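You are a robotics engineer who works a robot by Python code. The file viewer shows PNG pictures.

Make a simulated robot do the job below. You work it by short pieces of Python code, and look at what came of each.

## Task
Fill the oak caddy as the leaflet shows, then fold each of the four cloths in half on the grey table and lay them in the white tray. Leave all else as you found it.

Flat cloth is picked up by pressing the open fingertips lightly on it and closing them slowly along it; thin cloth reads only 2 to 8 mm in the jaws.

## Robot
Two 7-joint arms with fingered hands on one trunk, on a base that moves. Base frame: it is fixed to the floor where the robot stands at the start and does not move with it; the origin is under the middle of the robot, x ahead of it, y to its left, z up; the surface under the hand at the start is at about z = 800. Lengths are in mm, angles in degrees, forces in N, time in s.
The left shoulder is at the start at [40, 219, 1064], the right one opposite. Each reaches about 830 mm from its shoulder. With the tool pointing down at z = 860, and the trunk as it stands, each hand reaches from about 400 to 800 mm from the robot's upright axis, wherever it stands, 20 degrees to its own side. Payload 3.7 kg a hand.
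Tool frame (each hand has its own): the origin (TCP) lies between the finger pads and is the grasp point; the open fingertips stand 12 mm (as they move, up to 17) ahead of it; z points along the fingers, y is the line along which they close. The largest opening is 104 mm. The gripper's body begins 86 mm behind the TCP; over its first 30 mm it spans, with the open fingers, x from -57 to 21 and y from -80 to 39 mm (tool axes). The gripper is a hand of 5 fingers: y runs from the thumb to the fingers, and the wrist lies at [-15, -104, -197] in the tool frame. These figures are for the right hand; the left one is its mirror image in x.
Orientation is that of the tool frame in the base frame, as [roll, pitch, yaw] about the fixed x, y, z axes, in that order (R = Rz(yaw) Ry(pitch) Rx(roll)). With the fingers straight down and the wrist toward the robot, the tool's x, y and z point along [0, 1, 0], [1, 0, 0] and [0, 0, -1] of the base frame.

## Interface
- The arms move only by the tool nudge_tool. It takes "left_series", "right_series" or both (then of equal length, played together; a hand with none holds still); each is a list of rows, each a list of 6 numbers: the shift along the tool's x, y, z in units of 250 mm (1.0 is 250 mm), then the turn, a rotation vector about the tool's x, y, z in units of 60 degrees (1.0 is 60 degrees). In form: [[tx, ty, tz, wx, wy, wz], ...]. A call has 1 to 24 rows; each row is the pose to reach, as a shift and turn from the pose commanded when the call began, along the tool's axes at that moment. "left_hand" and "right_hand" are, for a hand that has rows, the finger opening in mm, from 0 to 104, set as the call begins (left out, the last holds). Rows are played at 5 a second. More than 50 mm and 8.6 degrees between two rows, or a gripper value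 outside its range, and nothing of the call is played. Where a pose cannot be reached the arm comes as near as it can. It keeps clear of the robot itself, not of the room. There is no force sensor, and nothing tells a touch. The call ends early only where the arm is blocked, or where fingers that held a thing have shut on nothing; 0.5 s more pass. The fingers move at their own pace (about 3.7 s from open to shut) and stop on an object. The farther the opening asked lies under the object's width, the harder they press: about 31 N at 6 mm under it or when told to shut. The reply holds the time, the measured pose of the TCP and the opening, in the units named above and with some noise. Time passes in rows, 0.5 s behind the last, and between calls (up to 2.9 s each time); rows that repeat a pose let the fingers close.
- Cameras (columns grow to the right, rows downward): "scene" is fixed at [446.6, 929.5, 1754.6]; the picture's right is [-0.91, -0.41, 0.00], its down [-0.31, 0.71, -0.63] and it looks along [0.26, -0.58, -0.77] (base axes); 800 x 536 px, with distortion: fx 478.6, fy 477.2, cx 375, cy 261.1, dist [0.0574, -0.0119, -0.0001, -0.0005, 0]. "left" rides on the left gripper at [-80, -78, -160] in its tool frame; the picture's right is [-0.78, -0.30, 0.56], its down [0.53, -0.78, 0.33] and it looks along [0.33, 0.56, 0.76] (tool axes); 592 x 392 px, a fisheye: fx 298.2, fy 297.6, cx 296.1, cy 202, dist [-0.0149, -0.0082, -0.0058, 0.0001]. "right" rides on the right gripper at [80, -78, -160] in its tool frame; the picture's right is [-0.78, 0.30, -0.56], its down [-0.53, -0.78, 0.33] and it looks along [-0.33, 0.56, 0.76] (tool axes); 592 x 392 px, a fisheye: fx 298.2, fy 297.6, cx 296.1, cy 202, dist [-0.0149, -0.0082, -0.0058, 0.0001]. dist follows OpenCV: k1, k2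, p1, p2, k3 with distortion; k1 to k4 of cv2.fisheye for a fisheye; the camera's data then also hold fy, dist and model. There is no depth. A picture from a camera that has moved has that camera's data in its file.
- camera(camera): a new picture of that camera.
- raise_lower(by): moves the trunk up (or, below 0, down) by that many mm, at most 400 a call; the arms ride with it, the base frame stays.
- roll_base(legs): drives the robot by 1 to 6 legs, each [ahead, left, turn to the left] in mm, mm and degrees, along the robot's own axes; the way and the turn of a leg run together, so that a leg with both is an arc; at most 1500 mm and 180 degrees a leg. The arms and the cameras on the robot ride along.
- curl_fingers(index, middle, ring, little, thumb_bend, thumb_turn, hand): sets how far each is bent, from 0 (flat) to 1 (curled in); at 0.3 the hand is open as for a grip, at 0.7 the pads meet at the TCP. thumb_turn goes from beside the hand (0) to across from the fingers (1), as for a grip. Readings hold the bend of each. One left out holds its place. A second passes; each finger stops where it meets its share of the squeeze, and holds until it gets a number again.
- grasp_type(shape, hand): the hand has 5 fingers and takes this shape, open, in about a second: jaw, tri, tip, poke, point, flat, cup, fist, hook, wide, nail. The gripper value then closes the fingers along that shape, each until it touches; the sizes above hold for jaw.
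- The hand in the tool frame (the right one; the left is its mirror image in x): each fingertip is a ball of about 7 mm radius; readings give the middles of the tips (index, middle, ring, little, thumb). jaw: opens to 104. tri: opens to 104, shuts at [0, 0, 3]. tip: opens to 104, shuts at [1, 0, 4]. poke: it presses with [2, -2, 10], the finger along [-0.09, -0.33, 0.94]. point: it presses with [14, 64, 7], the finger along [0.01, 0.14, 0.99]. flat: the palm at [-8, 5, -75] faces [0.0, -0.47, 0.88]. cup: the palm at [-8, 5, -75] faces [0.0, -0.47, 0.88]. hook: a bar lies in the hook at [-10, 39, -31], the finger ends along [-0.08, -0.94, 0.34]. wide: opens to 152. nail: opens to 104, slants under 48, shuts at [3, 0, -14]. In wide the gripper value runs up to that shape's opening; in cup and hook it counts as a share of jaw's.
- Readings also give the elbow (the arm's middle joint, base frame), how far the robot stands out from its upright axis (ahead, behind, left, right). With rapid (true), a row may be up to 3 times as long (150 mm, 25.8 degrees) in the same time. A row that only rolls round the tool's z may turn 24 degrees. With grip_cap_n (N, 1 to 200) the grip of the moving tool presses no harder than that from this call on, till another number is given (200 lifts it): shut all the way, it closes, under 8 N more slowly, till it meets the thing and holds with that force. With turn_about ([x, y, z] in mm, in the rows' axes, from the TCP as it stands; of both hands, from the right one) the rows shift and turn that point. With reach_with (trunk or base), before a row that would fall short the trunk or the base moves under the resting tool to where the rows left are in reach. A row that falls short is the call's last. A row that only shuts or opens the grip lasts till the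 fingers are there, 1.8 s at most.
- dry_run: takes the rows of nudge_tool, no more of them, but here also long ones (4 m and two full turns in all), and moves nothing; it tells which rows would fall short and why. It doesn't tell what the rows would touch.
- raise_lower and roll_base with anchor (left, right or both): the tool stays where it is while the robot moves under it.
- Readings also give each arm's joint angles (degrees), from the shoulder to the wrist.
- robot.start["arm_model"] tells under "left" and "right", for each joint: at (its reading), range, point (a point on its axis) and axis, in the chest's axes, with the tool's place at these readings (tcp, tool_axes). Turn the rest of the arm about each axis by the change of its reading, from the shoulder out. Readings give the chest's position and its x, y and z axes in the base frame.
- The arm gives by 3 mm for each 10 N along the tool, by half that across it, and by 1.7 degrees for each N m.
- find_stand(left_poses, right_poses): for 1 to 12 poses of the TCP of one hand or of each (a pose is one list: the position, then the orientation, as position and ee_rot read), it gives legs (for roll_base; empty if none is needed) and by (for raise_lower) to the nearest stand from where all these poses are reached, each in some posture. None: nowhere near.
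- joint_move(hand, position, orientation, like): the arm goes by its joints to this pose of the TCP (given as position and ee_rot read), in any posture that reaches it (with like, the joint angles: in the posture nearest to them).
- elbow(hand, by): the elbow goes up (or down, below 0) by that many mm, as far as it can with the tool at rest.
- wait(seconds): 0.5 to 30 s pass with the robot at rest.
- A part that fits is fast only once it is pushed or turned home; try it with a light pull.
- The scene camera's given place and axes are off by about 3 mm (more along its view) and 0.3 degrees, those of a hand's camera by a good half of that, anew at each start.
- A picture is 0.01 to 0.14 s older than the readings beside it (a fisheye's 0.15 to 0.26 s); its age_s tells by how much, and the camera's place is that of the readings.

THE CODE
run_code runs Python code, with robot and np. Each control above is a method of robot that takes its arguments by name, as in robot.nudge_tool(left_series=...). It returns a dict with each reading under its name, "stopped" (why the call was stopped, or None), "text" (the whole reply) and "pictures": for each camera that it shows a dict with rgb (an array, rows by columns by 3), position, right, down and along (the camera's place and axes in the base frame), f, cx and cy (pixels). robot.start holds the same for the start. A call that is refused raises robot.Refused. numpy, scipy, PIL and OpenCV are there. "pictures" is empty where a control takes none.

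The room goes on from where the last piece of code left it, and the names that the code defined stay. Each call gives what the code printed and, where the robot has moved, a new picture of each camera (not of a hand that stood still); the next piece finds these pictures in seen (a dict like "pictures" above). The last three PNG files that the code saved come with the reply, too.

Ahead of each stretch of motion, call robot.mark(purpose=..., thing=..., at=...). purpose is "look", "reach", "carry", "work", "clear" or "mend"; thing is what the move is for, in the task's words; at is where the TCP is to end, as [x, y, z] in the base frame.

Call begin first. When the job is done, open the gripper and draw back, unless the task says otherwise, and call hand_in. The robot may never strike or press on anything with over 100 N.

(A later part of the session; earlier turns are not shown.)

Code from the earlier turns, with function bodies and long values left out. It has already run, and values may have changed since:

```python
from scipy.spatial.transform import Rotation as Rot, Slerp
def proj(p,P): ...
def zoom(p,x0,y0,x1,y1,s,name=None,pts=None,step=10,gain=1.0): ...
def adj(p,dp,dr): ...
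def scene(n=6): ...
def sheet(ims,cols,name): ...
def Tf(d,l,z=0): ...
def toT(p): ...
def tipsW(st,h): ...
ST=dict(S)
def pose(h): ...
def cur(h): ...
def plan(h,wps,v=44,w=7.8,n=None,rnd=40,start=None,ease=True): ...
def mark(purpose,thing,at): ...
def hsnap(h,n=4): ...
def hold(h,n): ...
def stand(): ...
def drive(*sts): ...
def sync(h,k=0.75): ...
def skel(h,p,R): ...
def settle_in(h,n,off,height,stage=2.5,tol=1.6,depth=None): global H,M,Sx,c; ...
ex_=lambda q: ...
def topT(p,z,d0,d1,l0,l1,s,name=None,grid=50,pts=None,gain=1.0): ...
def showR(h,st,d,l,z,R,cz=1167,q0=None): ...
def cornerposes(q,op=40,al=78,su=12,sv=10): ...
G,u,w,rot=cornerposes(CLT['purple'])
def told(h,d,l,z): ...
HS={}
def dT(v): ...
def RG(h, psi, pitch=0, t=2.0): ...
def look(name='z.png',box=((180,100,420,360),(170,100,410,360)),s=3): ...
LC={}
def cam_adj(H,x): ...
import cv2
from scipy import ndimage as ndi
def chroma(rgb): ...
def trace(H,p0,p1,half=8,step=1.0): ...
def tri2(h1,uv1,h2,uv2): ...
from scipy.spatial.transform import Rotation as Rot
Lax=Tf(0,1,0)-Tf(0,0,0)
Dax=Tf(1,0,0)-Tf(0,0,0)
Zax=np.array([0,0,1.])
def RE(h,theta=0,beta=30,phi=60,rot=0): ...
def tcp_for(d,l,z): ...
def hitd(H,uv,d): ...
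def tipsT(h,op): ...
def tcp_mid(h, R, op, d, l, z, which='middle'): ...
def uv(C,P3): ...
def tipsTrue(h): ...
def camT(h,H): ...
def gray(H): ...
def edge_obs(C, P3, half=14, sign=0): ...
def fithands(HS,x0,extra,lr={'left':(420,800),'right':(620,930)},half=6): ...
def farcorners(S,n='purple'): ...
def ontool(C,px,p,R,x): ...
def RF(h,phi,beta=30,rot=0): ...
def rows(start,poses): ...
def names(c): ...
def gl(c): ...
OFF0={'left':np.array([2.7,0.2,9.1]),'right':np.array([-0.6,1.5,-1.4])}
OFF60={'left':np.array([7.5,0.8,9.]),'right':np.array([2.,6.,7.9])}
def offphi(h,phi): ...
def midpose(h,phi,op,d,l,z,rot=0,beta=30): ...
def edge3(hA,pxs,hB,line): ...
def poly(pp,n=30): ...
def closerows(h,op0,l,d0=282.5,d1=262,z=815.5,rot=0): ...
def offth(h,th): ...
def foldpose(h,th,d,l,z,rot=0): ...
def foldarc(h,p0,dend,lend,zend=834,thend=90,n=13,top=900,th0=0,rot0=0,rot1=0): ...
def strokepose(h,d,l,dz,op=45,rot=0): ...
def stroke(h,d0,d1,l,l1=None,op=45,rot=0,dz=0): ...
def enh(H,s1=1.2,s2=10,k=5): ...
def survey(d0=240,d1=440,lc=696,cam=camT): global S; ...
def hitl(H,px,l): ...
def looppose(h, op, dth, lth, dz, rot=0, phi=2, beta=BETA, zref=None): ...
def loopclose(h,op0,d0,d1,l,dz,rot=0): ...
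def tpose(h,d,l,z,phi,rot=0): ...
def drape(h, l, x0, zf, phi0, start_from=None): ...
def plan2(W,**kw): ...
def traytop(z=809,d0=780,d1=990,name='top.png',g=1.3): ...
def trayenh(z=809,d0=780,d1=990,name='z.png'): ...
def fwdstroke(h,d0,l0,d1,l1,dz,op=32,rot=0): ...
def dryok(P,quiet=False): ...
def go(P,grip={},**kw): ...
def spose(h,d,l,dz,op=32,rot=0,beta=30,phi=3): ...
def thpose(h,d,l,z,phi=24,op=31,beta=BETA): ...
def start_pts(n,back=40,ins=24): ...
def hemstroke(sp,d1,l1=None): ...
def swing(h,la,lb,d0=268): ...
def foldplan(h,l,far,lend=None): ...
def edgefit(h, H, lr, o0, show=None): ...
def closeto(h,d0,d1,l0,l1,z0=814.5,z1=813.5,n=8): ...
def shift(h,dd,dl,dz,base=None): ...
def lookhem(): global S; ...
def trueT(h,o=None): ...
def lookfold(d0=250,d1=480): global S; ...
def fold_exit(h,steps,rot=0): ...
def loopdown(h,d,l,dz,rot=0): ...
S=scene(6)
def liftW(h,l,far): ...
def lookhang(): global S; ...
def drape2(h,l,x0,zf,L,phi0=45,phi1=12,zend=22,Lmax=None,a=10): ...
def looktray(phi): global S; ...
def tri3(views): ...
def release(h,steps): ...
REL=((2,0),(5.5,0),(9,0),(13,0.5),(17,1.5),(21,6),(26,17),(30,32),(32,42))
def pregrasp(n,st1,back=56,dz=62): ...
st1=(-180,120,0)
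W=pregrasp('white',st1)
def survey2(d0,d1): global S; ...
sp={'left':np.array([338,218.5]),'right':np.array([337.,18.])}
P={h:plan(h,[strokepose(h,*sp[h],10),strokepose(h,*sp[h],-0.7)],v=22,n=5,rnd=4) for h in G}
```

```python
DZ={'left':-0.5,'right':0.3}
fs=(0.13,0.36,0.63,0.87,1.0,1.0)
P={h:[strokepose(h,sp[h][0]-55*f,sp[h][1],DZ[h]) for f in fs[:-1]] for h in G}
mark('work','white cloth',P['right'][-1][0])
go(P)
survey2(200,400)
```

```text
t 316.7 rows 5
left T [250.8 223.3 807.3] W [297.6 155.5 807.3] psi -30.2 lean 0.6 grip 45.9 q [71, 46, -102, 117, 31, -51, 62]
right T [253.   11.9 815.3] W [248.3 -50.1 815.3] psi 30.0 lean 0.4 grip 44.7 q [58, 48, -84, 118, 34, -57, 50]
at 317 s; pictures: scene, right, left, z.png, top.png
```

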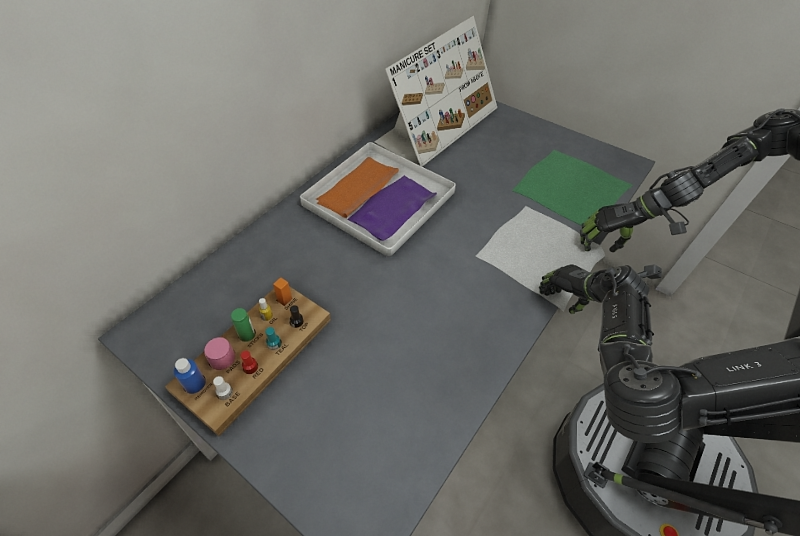

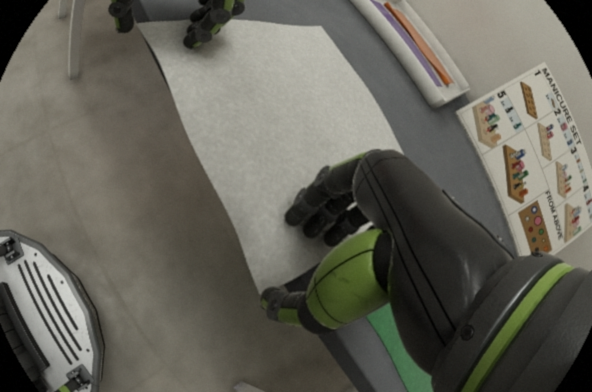

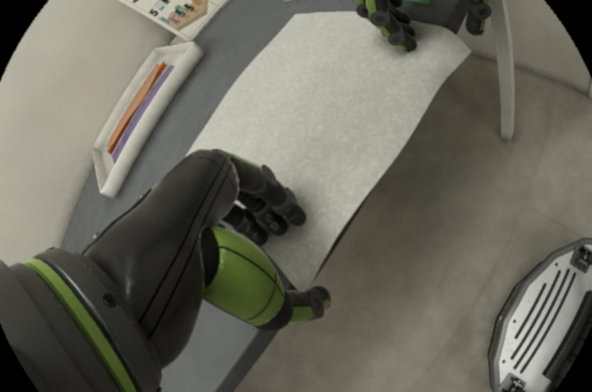

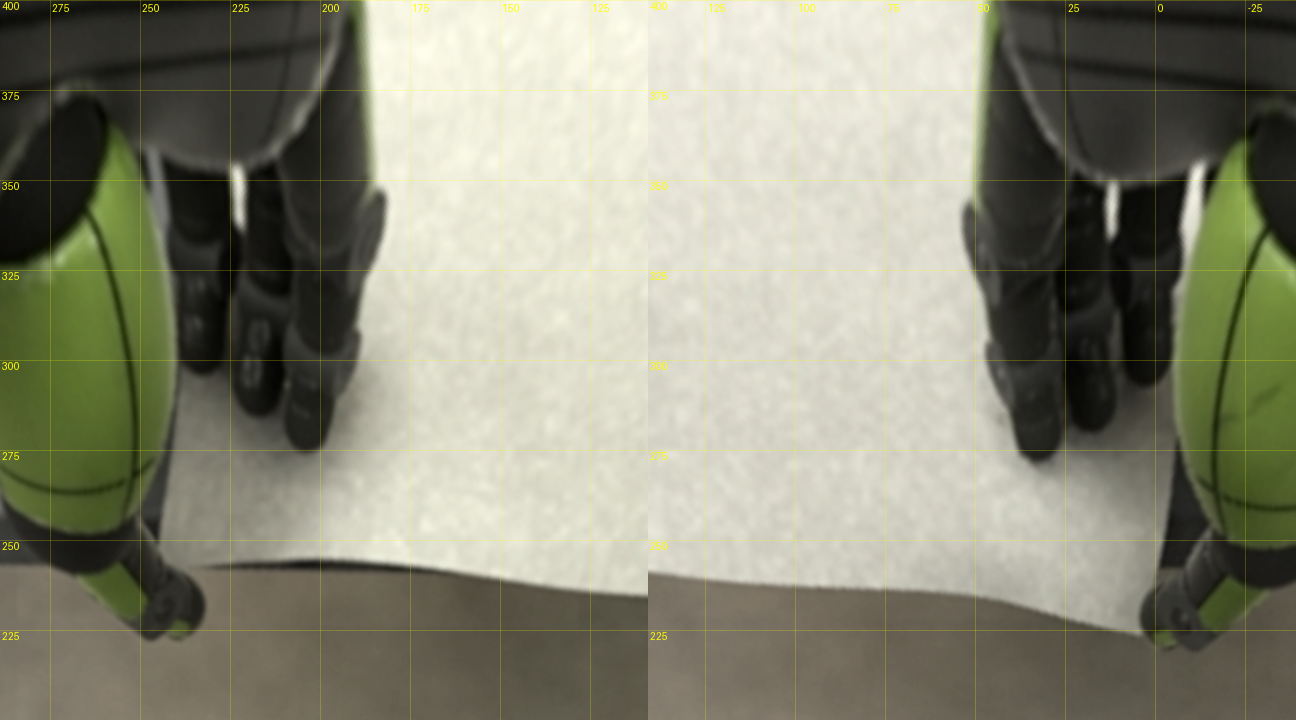

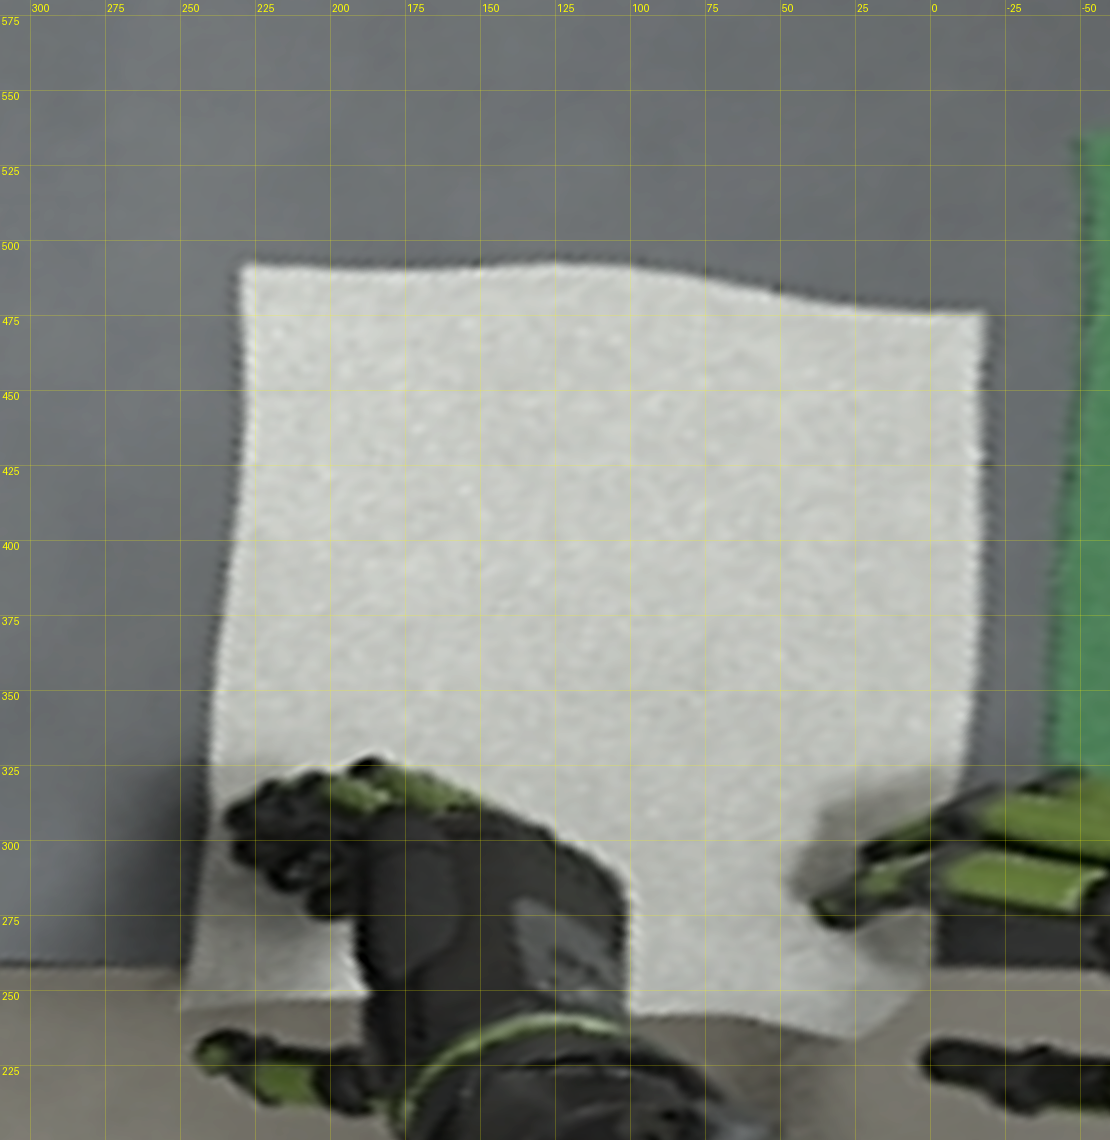

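```python
OFF60['left']=np.array([6,0.8,8.5]); OFF60['right']=np.array([1,2.5,2.5])
LH={'left':231.,'right':16.}
SW3=((256,827,26),(256,825,34),(257,822.5,42),(260,820,50),(265,818.5,57),(272,818,60),(277,818,60))
def swing(h,la,lb,d0):
    return [midpose(h,3,45,d0,la,821),midpose(h,11,45,(d0+256)/2,la+(lb-la)*0.4,827),midpose(h,19,45,257,la+(lb-la)*0.8,827)]+[midpose(h,ph,45,d,lb,z) for d,z,ph in SW3]
P={'left':[strokepose('left',d,218.5,-1.3) for d in (281,275,272,272)]+swing('left',218.5,LH['left'],272),
   'right':hold('right',4)+swing('right',18,LH['right'],283)}
mark('reach','white cloth',P['right'][-1][0])
go(P)
OFF=dict(OFF60)
lookhem()
print(edgefit('left',HS['left'],(95,190),OFF60['left']),edgefit('right',HS['right'],(55,150),OFF60['right']))
```

```text
t 320.7 rows 14
left T [249.8 229.9 785.2] W [298.3 162.1 785.2] psi -29.5 lean 60.0 grip 45.3 q [26, 48, -86, 98, -98, -53, 143]
right T [255.9  14.1 791.9] W [251.6 -48.7 791.9] psi 30.2 lean 59.9 grip 44.4 q [12, 46, -65, 99, -108, -41, 145]
left [[268.3, 216.5, 816.8], [276.8, 230.0, 816.7], [282.7, 246.8, 819.7], [282.1, 265.2, 828.0], [244.8, 236.0, 765.3]]
right [[270.0, 31.4, 818.2], [278.8, 15.4, 818.3], [284.2, -0.6, 820.3], [283.3, -17.6, 828.4], [246.7, 9.7, 766.8]]
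(array([ 6. ,  0.8, 11.5]), np.int64(22), np.float64(0.46869863779729115)) (array([ 1. ,  2.5, -8. ]), np.int64(24), np.float64(0.8373363653284899))
at 321 s; pictures: scene, right, left, top.png, z.png
```

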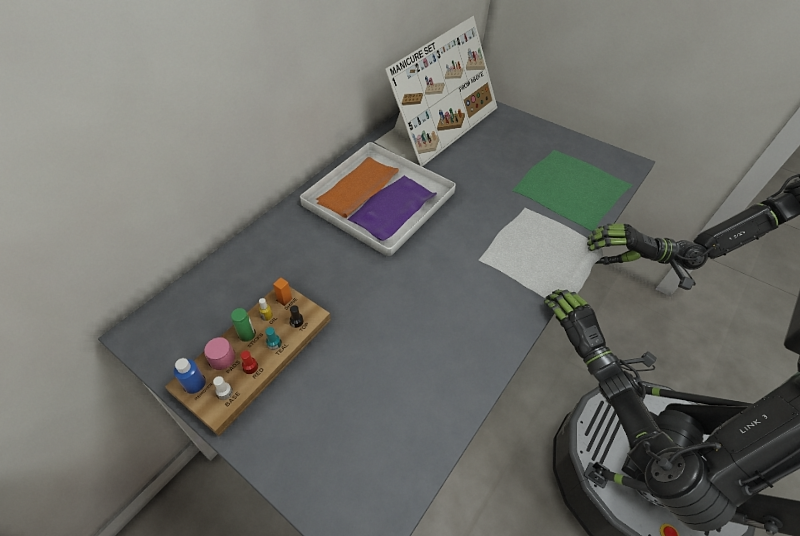

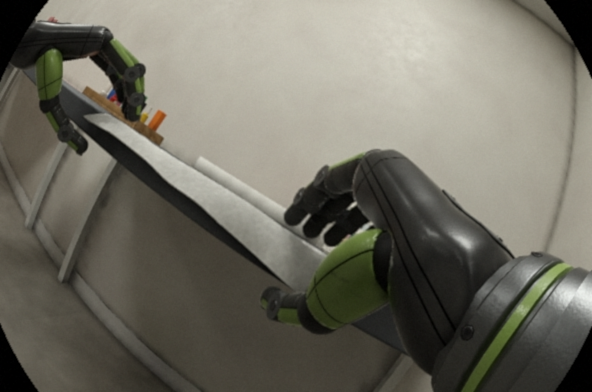

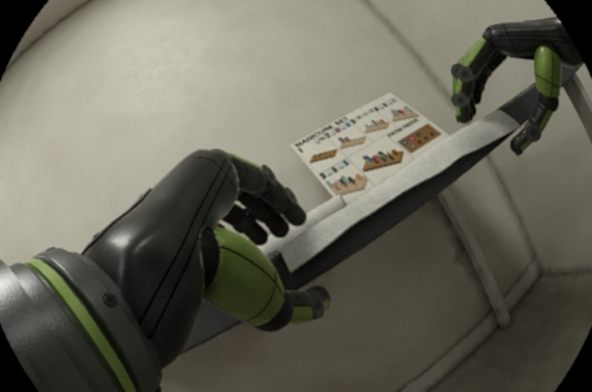

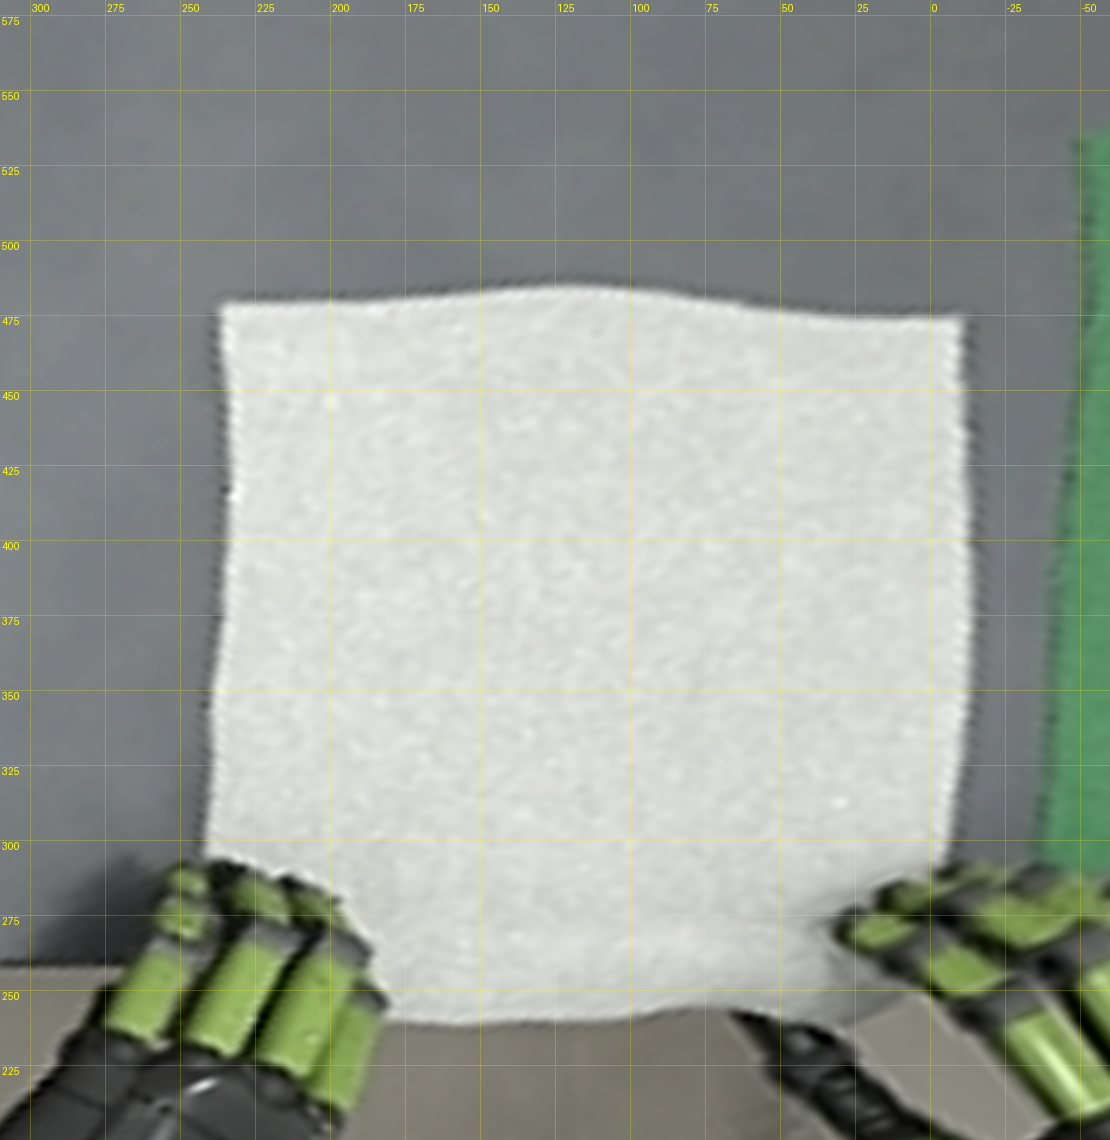

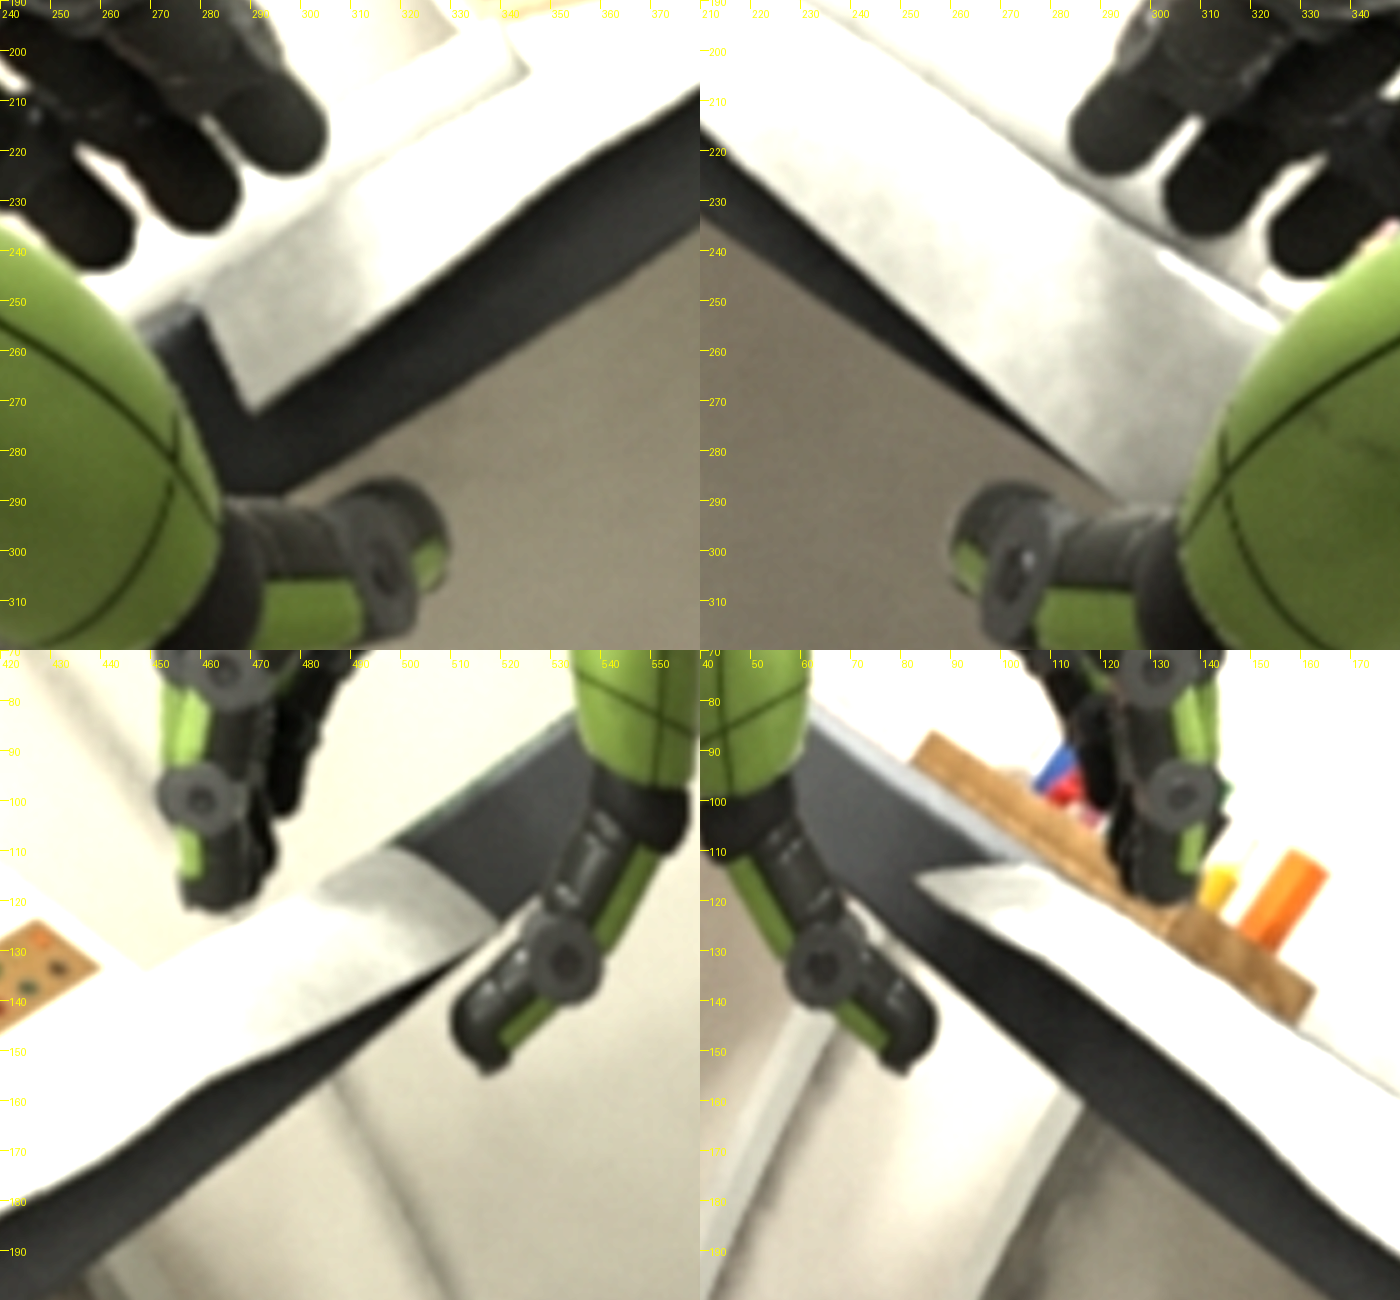

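```python
def edgez(h,o0,lr):
    H=HS[h]; g=cv2.GaussianBlur(H['rgb'].astype(np.float32).mean(2),(0,0),0.7); best=[]
    zs=np.arange(-6,6.01,0.25)+o0[2]
    W=np.array([Tf(260.5,l,778) for l in np.arange(lr[0],lr[1],3.)])
    for z in zs:
        c=adj(H,Dax*o0[0]+Lax*o0[1]+Zax*z,np.zeros(3)); a=proj(c,W-Zax*0.9); b=proj(c,W+Zax*0.9)
        best.append(np.median(ndi.map_coordinates(g,a.T[::-1],order=1)-ndi.map_coordinates(g,b.T[::-1],order=1)))
    return zs[int(np.argmax(best))],round(float(max(best)),1)
print('left',edgez('left',OFF60['left'],(110,215)),'right',edgez('right',OFF60['right'],(50,150)))
for h in G: LC[h]=camT(h,HS[h])
print('NL',tri2('left',(290.5,272.5),'right',(83,115.5)),'NR',hitl(LC['left'],(521,124.5),-2))
tp={h:np.array(tipsW(ST,h)) for h in G}
tt={h:tp[h]+Dax*OFF60[h][0]+Lax*OFF60[h][1]+Zax*OFF60[h][2] for h in G}
sheet([zoom(S,575,215,645,285,10,pts=proj(S,tt['right']),gain=1.6),zoom(S,530,275,600,345,10,pts=proj(S,tt['left']),gain=1.6),zoom(LC['left'],440,70,560,190,5.8,pts=proj(LC['left'],tt['right']),gain=1.6),zoom(LC['right'],40,70,160,190,5.8,pts=proj(LC['right'],tt['left']),gain=1.6)],2,'z.png')
```

```text
left (np.float64(11.25), 23.0) right (np.float64(4.0), 21.9)
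NL (array([240.6, 242.9, 790.2]), np.float64(0.1)) NR [234.7  -2.  777.1]
at 321 s; pictures: z.png
```

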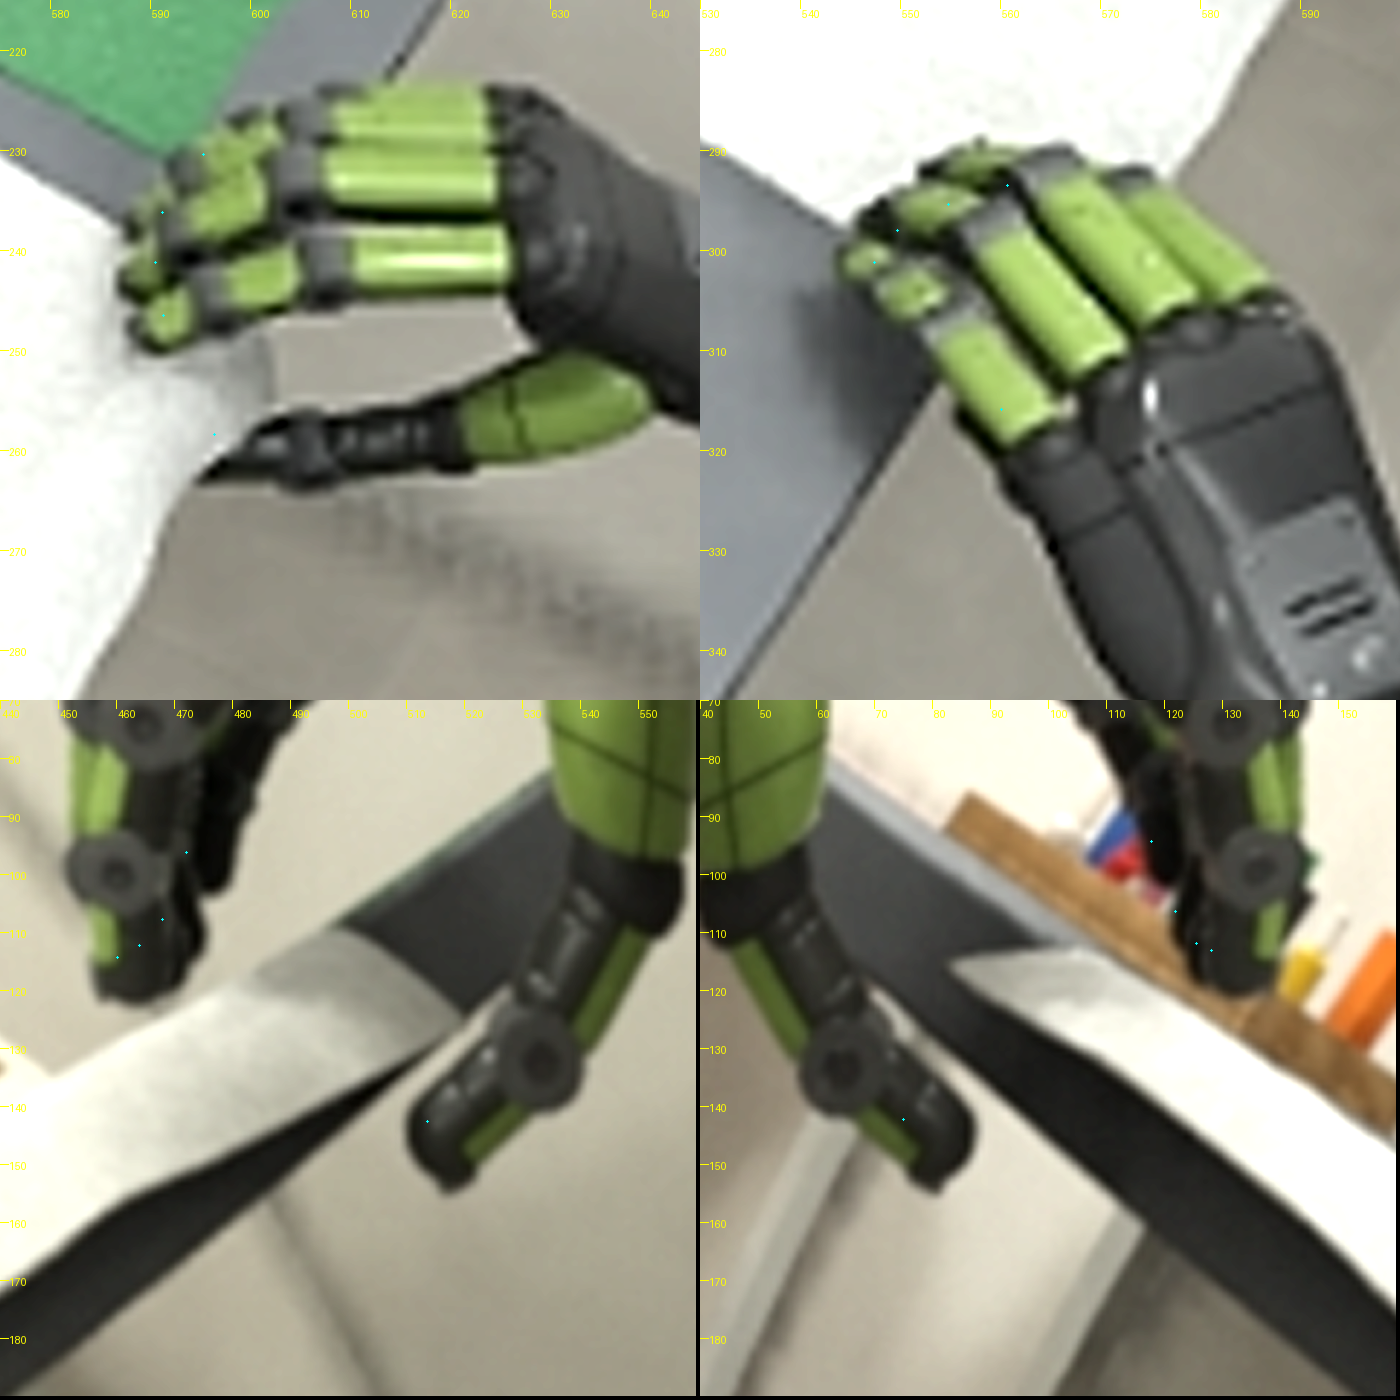

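```python
OFF60['left']=np.array([6,0.8,10.3]); OFF60['right']=np.array([1,2.5,3.2]); OFF=dict(OFF60)
LH={'left':227.5,'right':14.}
P={h:closerows(h,44,LH[h],d0=281,d1=261,z=817) for h in G}
mark('reach','white cloth',P['right'][-1][0])
go({h:P[h]+[P[h][-1]] for h in G},{'left':0,'right':0})
lookhem()
```

```text
t 323.0 rows 9
left T [243.3 220.8 804.2] W [289.8 154.9 804.2] psi -29.5 lean 60.1 grip 0.3 q [25, 49, -85, 103, -96, -52, 138]
right T [249.4  16.5 812. ] W [245.9 -44.8 812. ] psi 30.2 lean 60.0 grip 0.0 q [10, 48, -64, 104, -105, -40, 140]
left [[248.4, 216.1, 811.9], [256.6, 229.8, 813.3], [262.8, 246.2, 814.0], [261.5, 264.5, 821.4], [245.1, 224.2, 800.0]]
right [[251.1, 26.1, 814.3], [262.1, 13.6, 817.4], [264.2, -5.1, 815.3], [263.2, -22.5, 822.3], [249.0, 18.7, 804.6]]
at 324 s; pictures: scene, right, left, top.png, z.png
```

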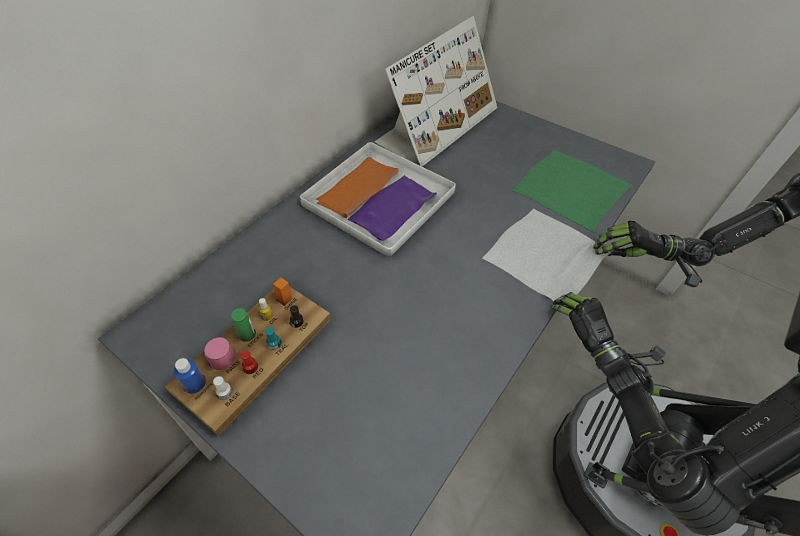

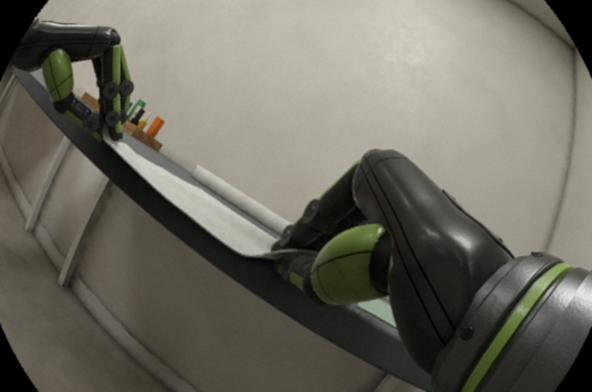

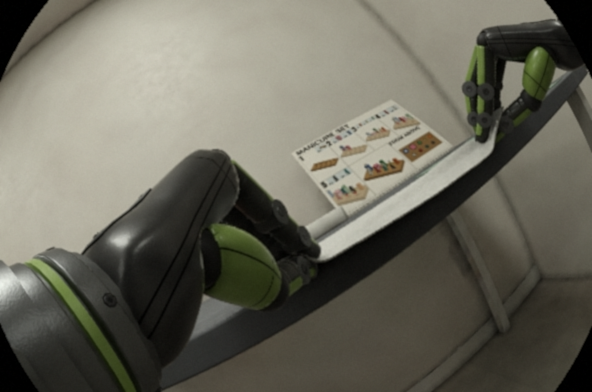

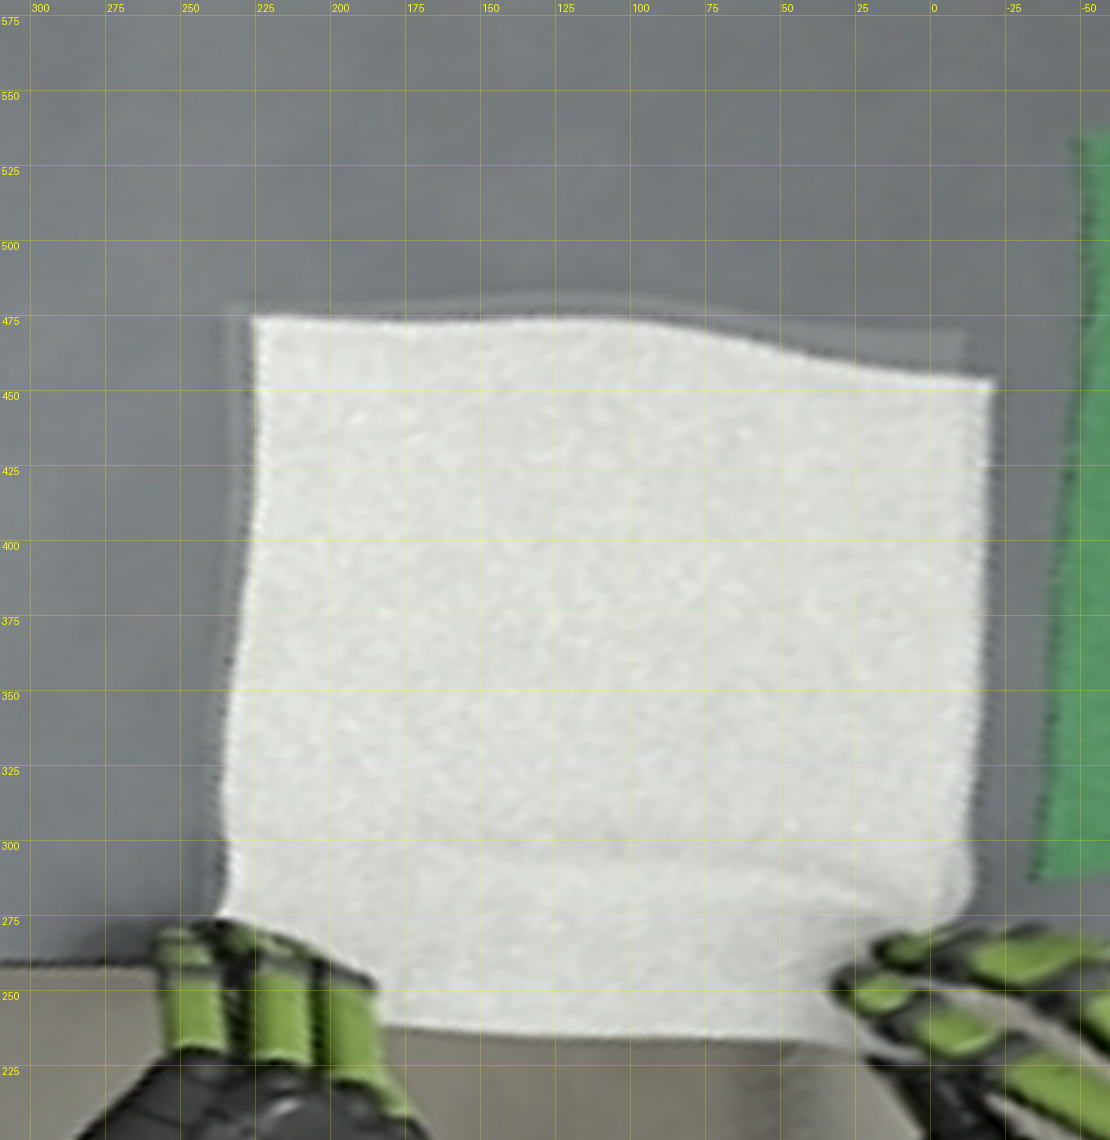

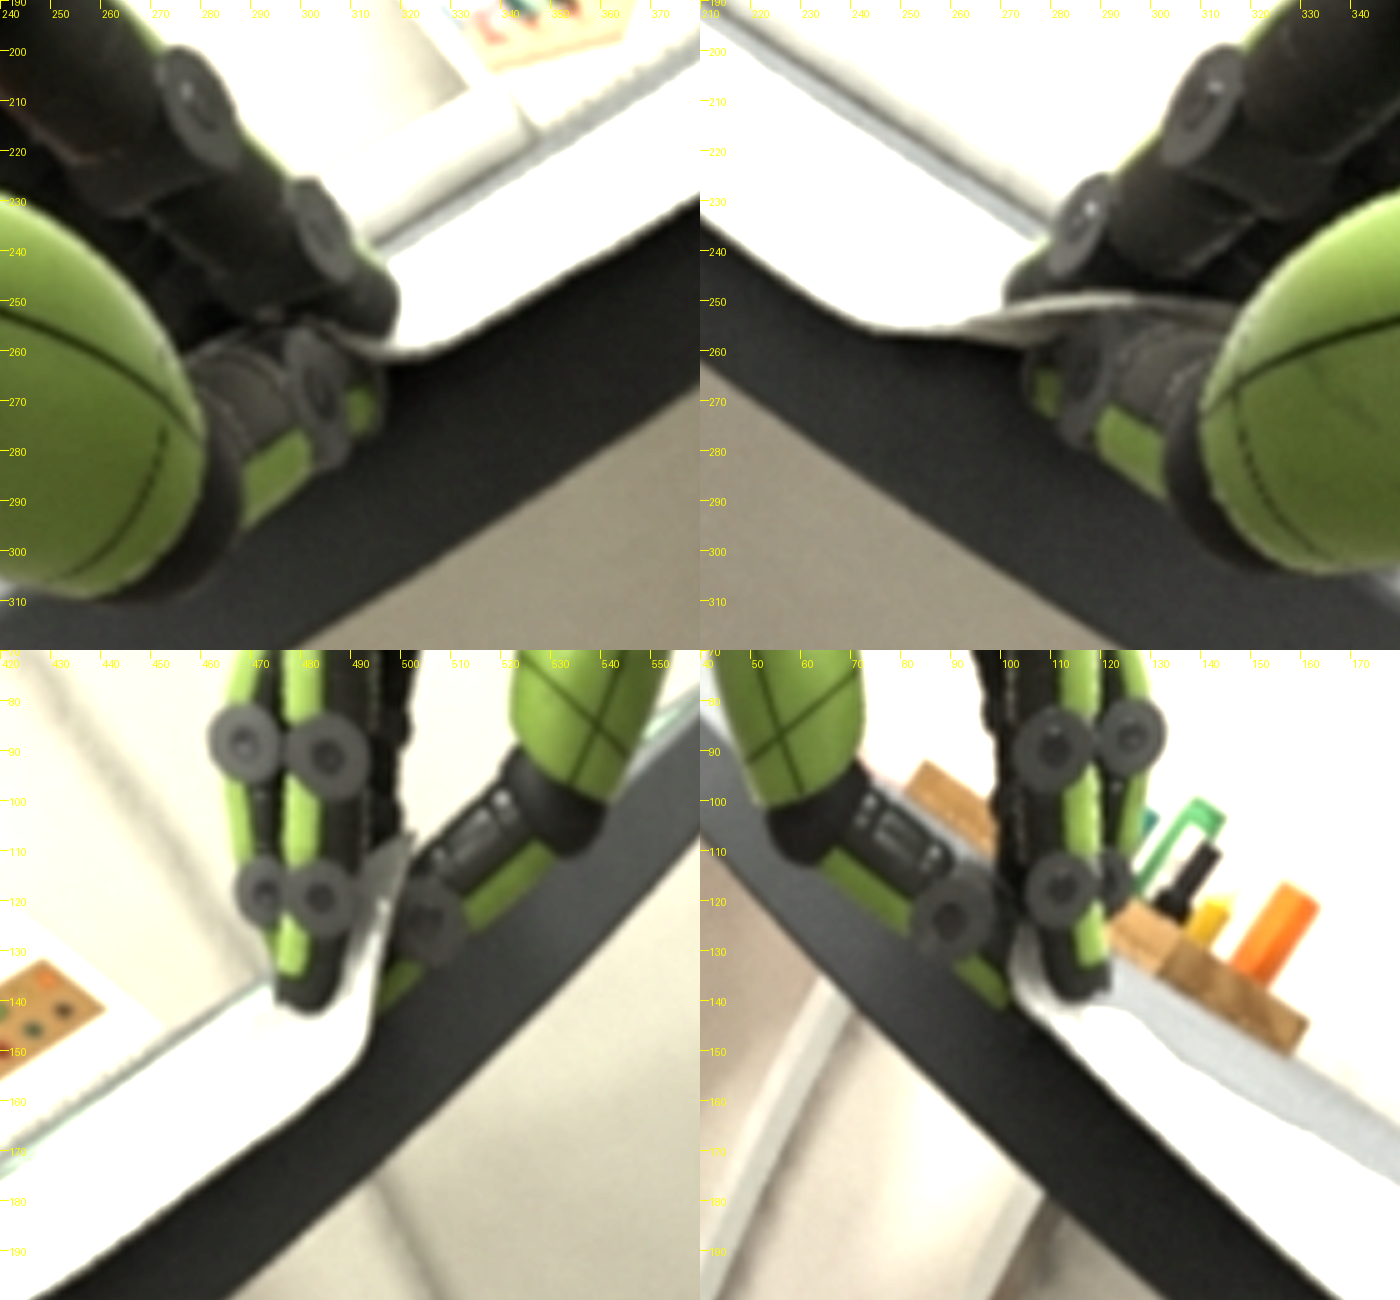

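```python
for h in G: sync(h)
tg={'left':np.array([200,222,840.]),'right':np.array([207,18,840.])}
P={}
for h in G:
    a=trueT(h); P[h]=[foldpose(h,0,*(a+(tg[h]-a)*np.array([f,f,g]))) for f,g in ((0.12,0.25),(0.42,0.58),(0.75,0.85),(0.95,0.98),(1,1))]
mark('work','white cloth',P['right'][-1][0])
go(P)
lookhem()
```

```text
t 325.2 rows 5
left T [193.8 221.  829.7] W [241.8 167.1 829.7] psi -29.6 lean 60.0 grip 0.0 q [20, 54, -86, 114, -95, -54, 130]
right T [206.2  16.3 836.9] W [204.  -34.4 836.9] psi 30.1 lean 59.9 grip 0.0 q [4, 53, -63, 114, -101, -42, 133]
left [[198.8, 214.2, 838.9], [206.4, 231.1, 836.0], [213.3, 246.3, 839.5], [212.1, 264.6, 847.0], [198.5, 224.6, 830.6]]
right [[208.0, 26.0, 839.2], [217.6, 11.6, 840.0], [220.5, -5.6, 838.4], [220.0, -22.6, 847.3], [207.2, 17.5, 834.7]]
at 325 s; pictures: scene, right, left, top.png, z.png
```

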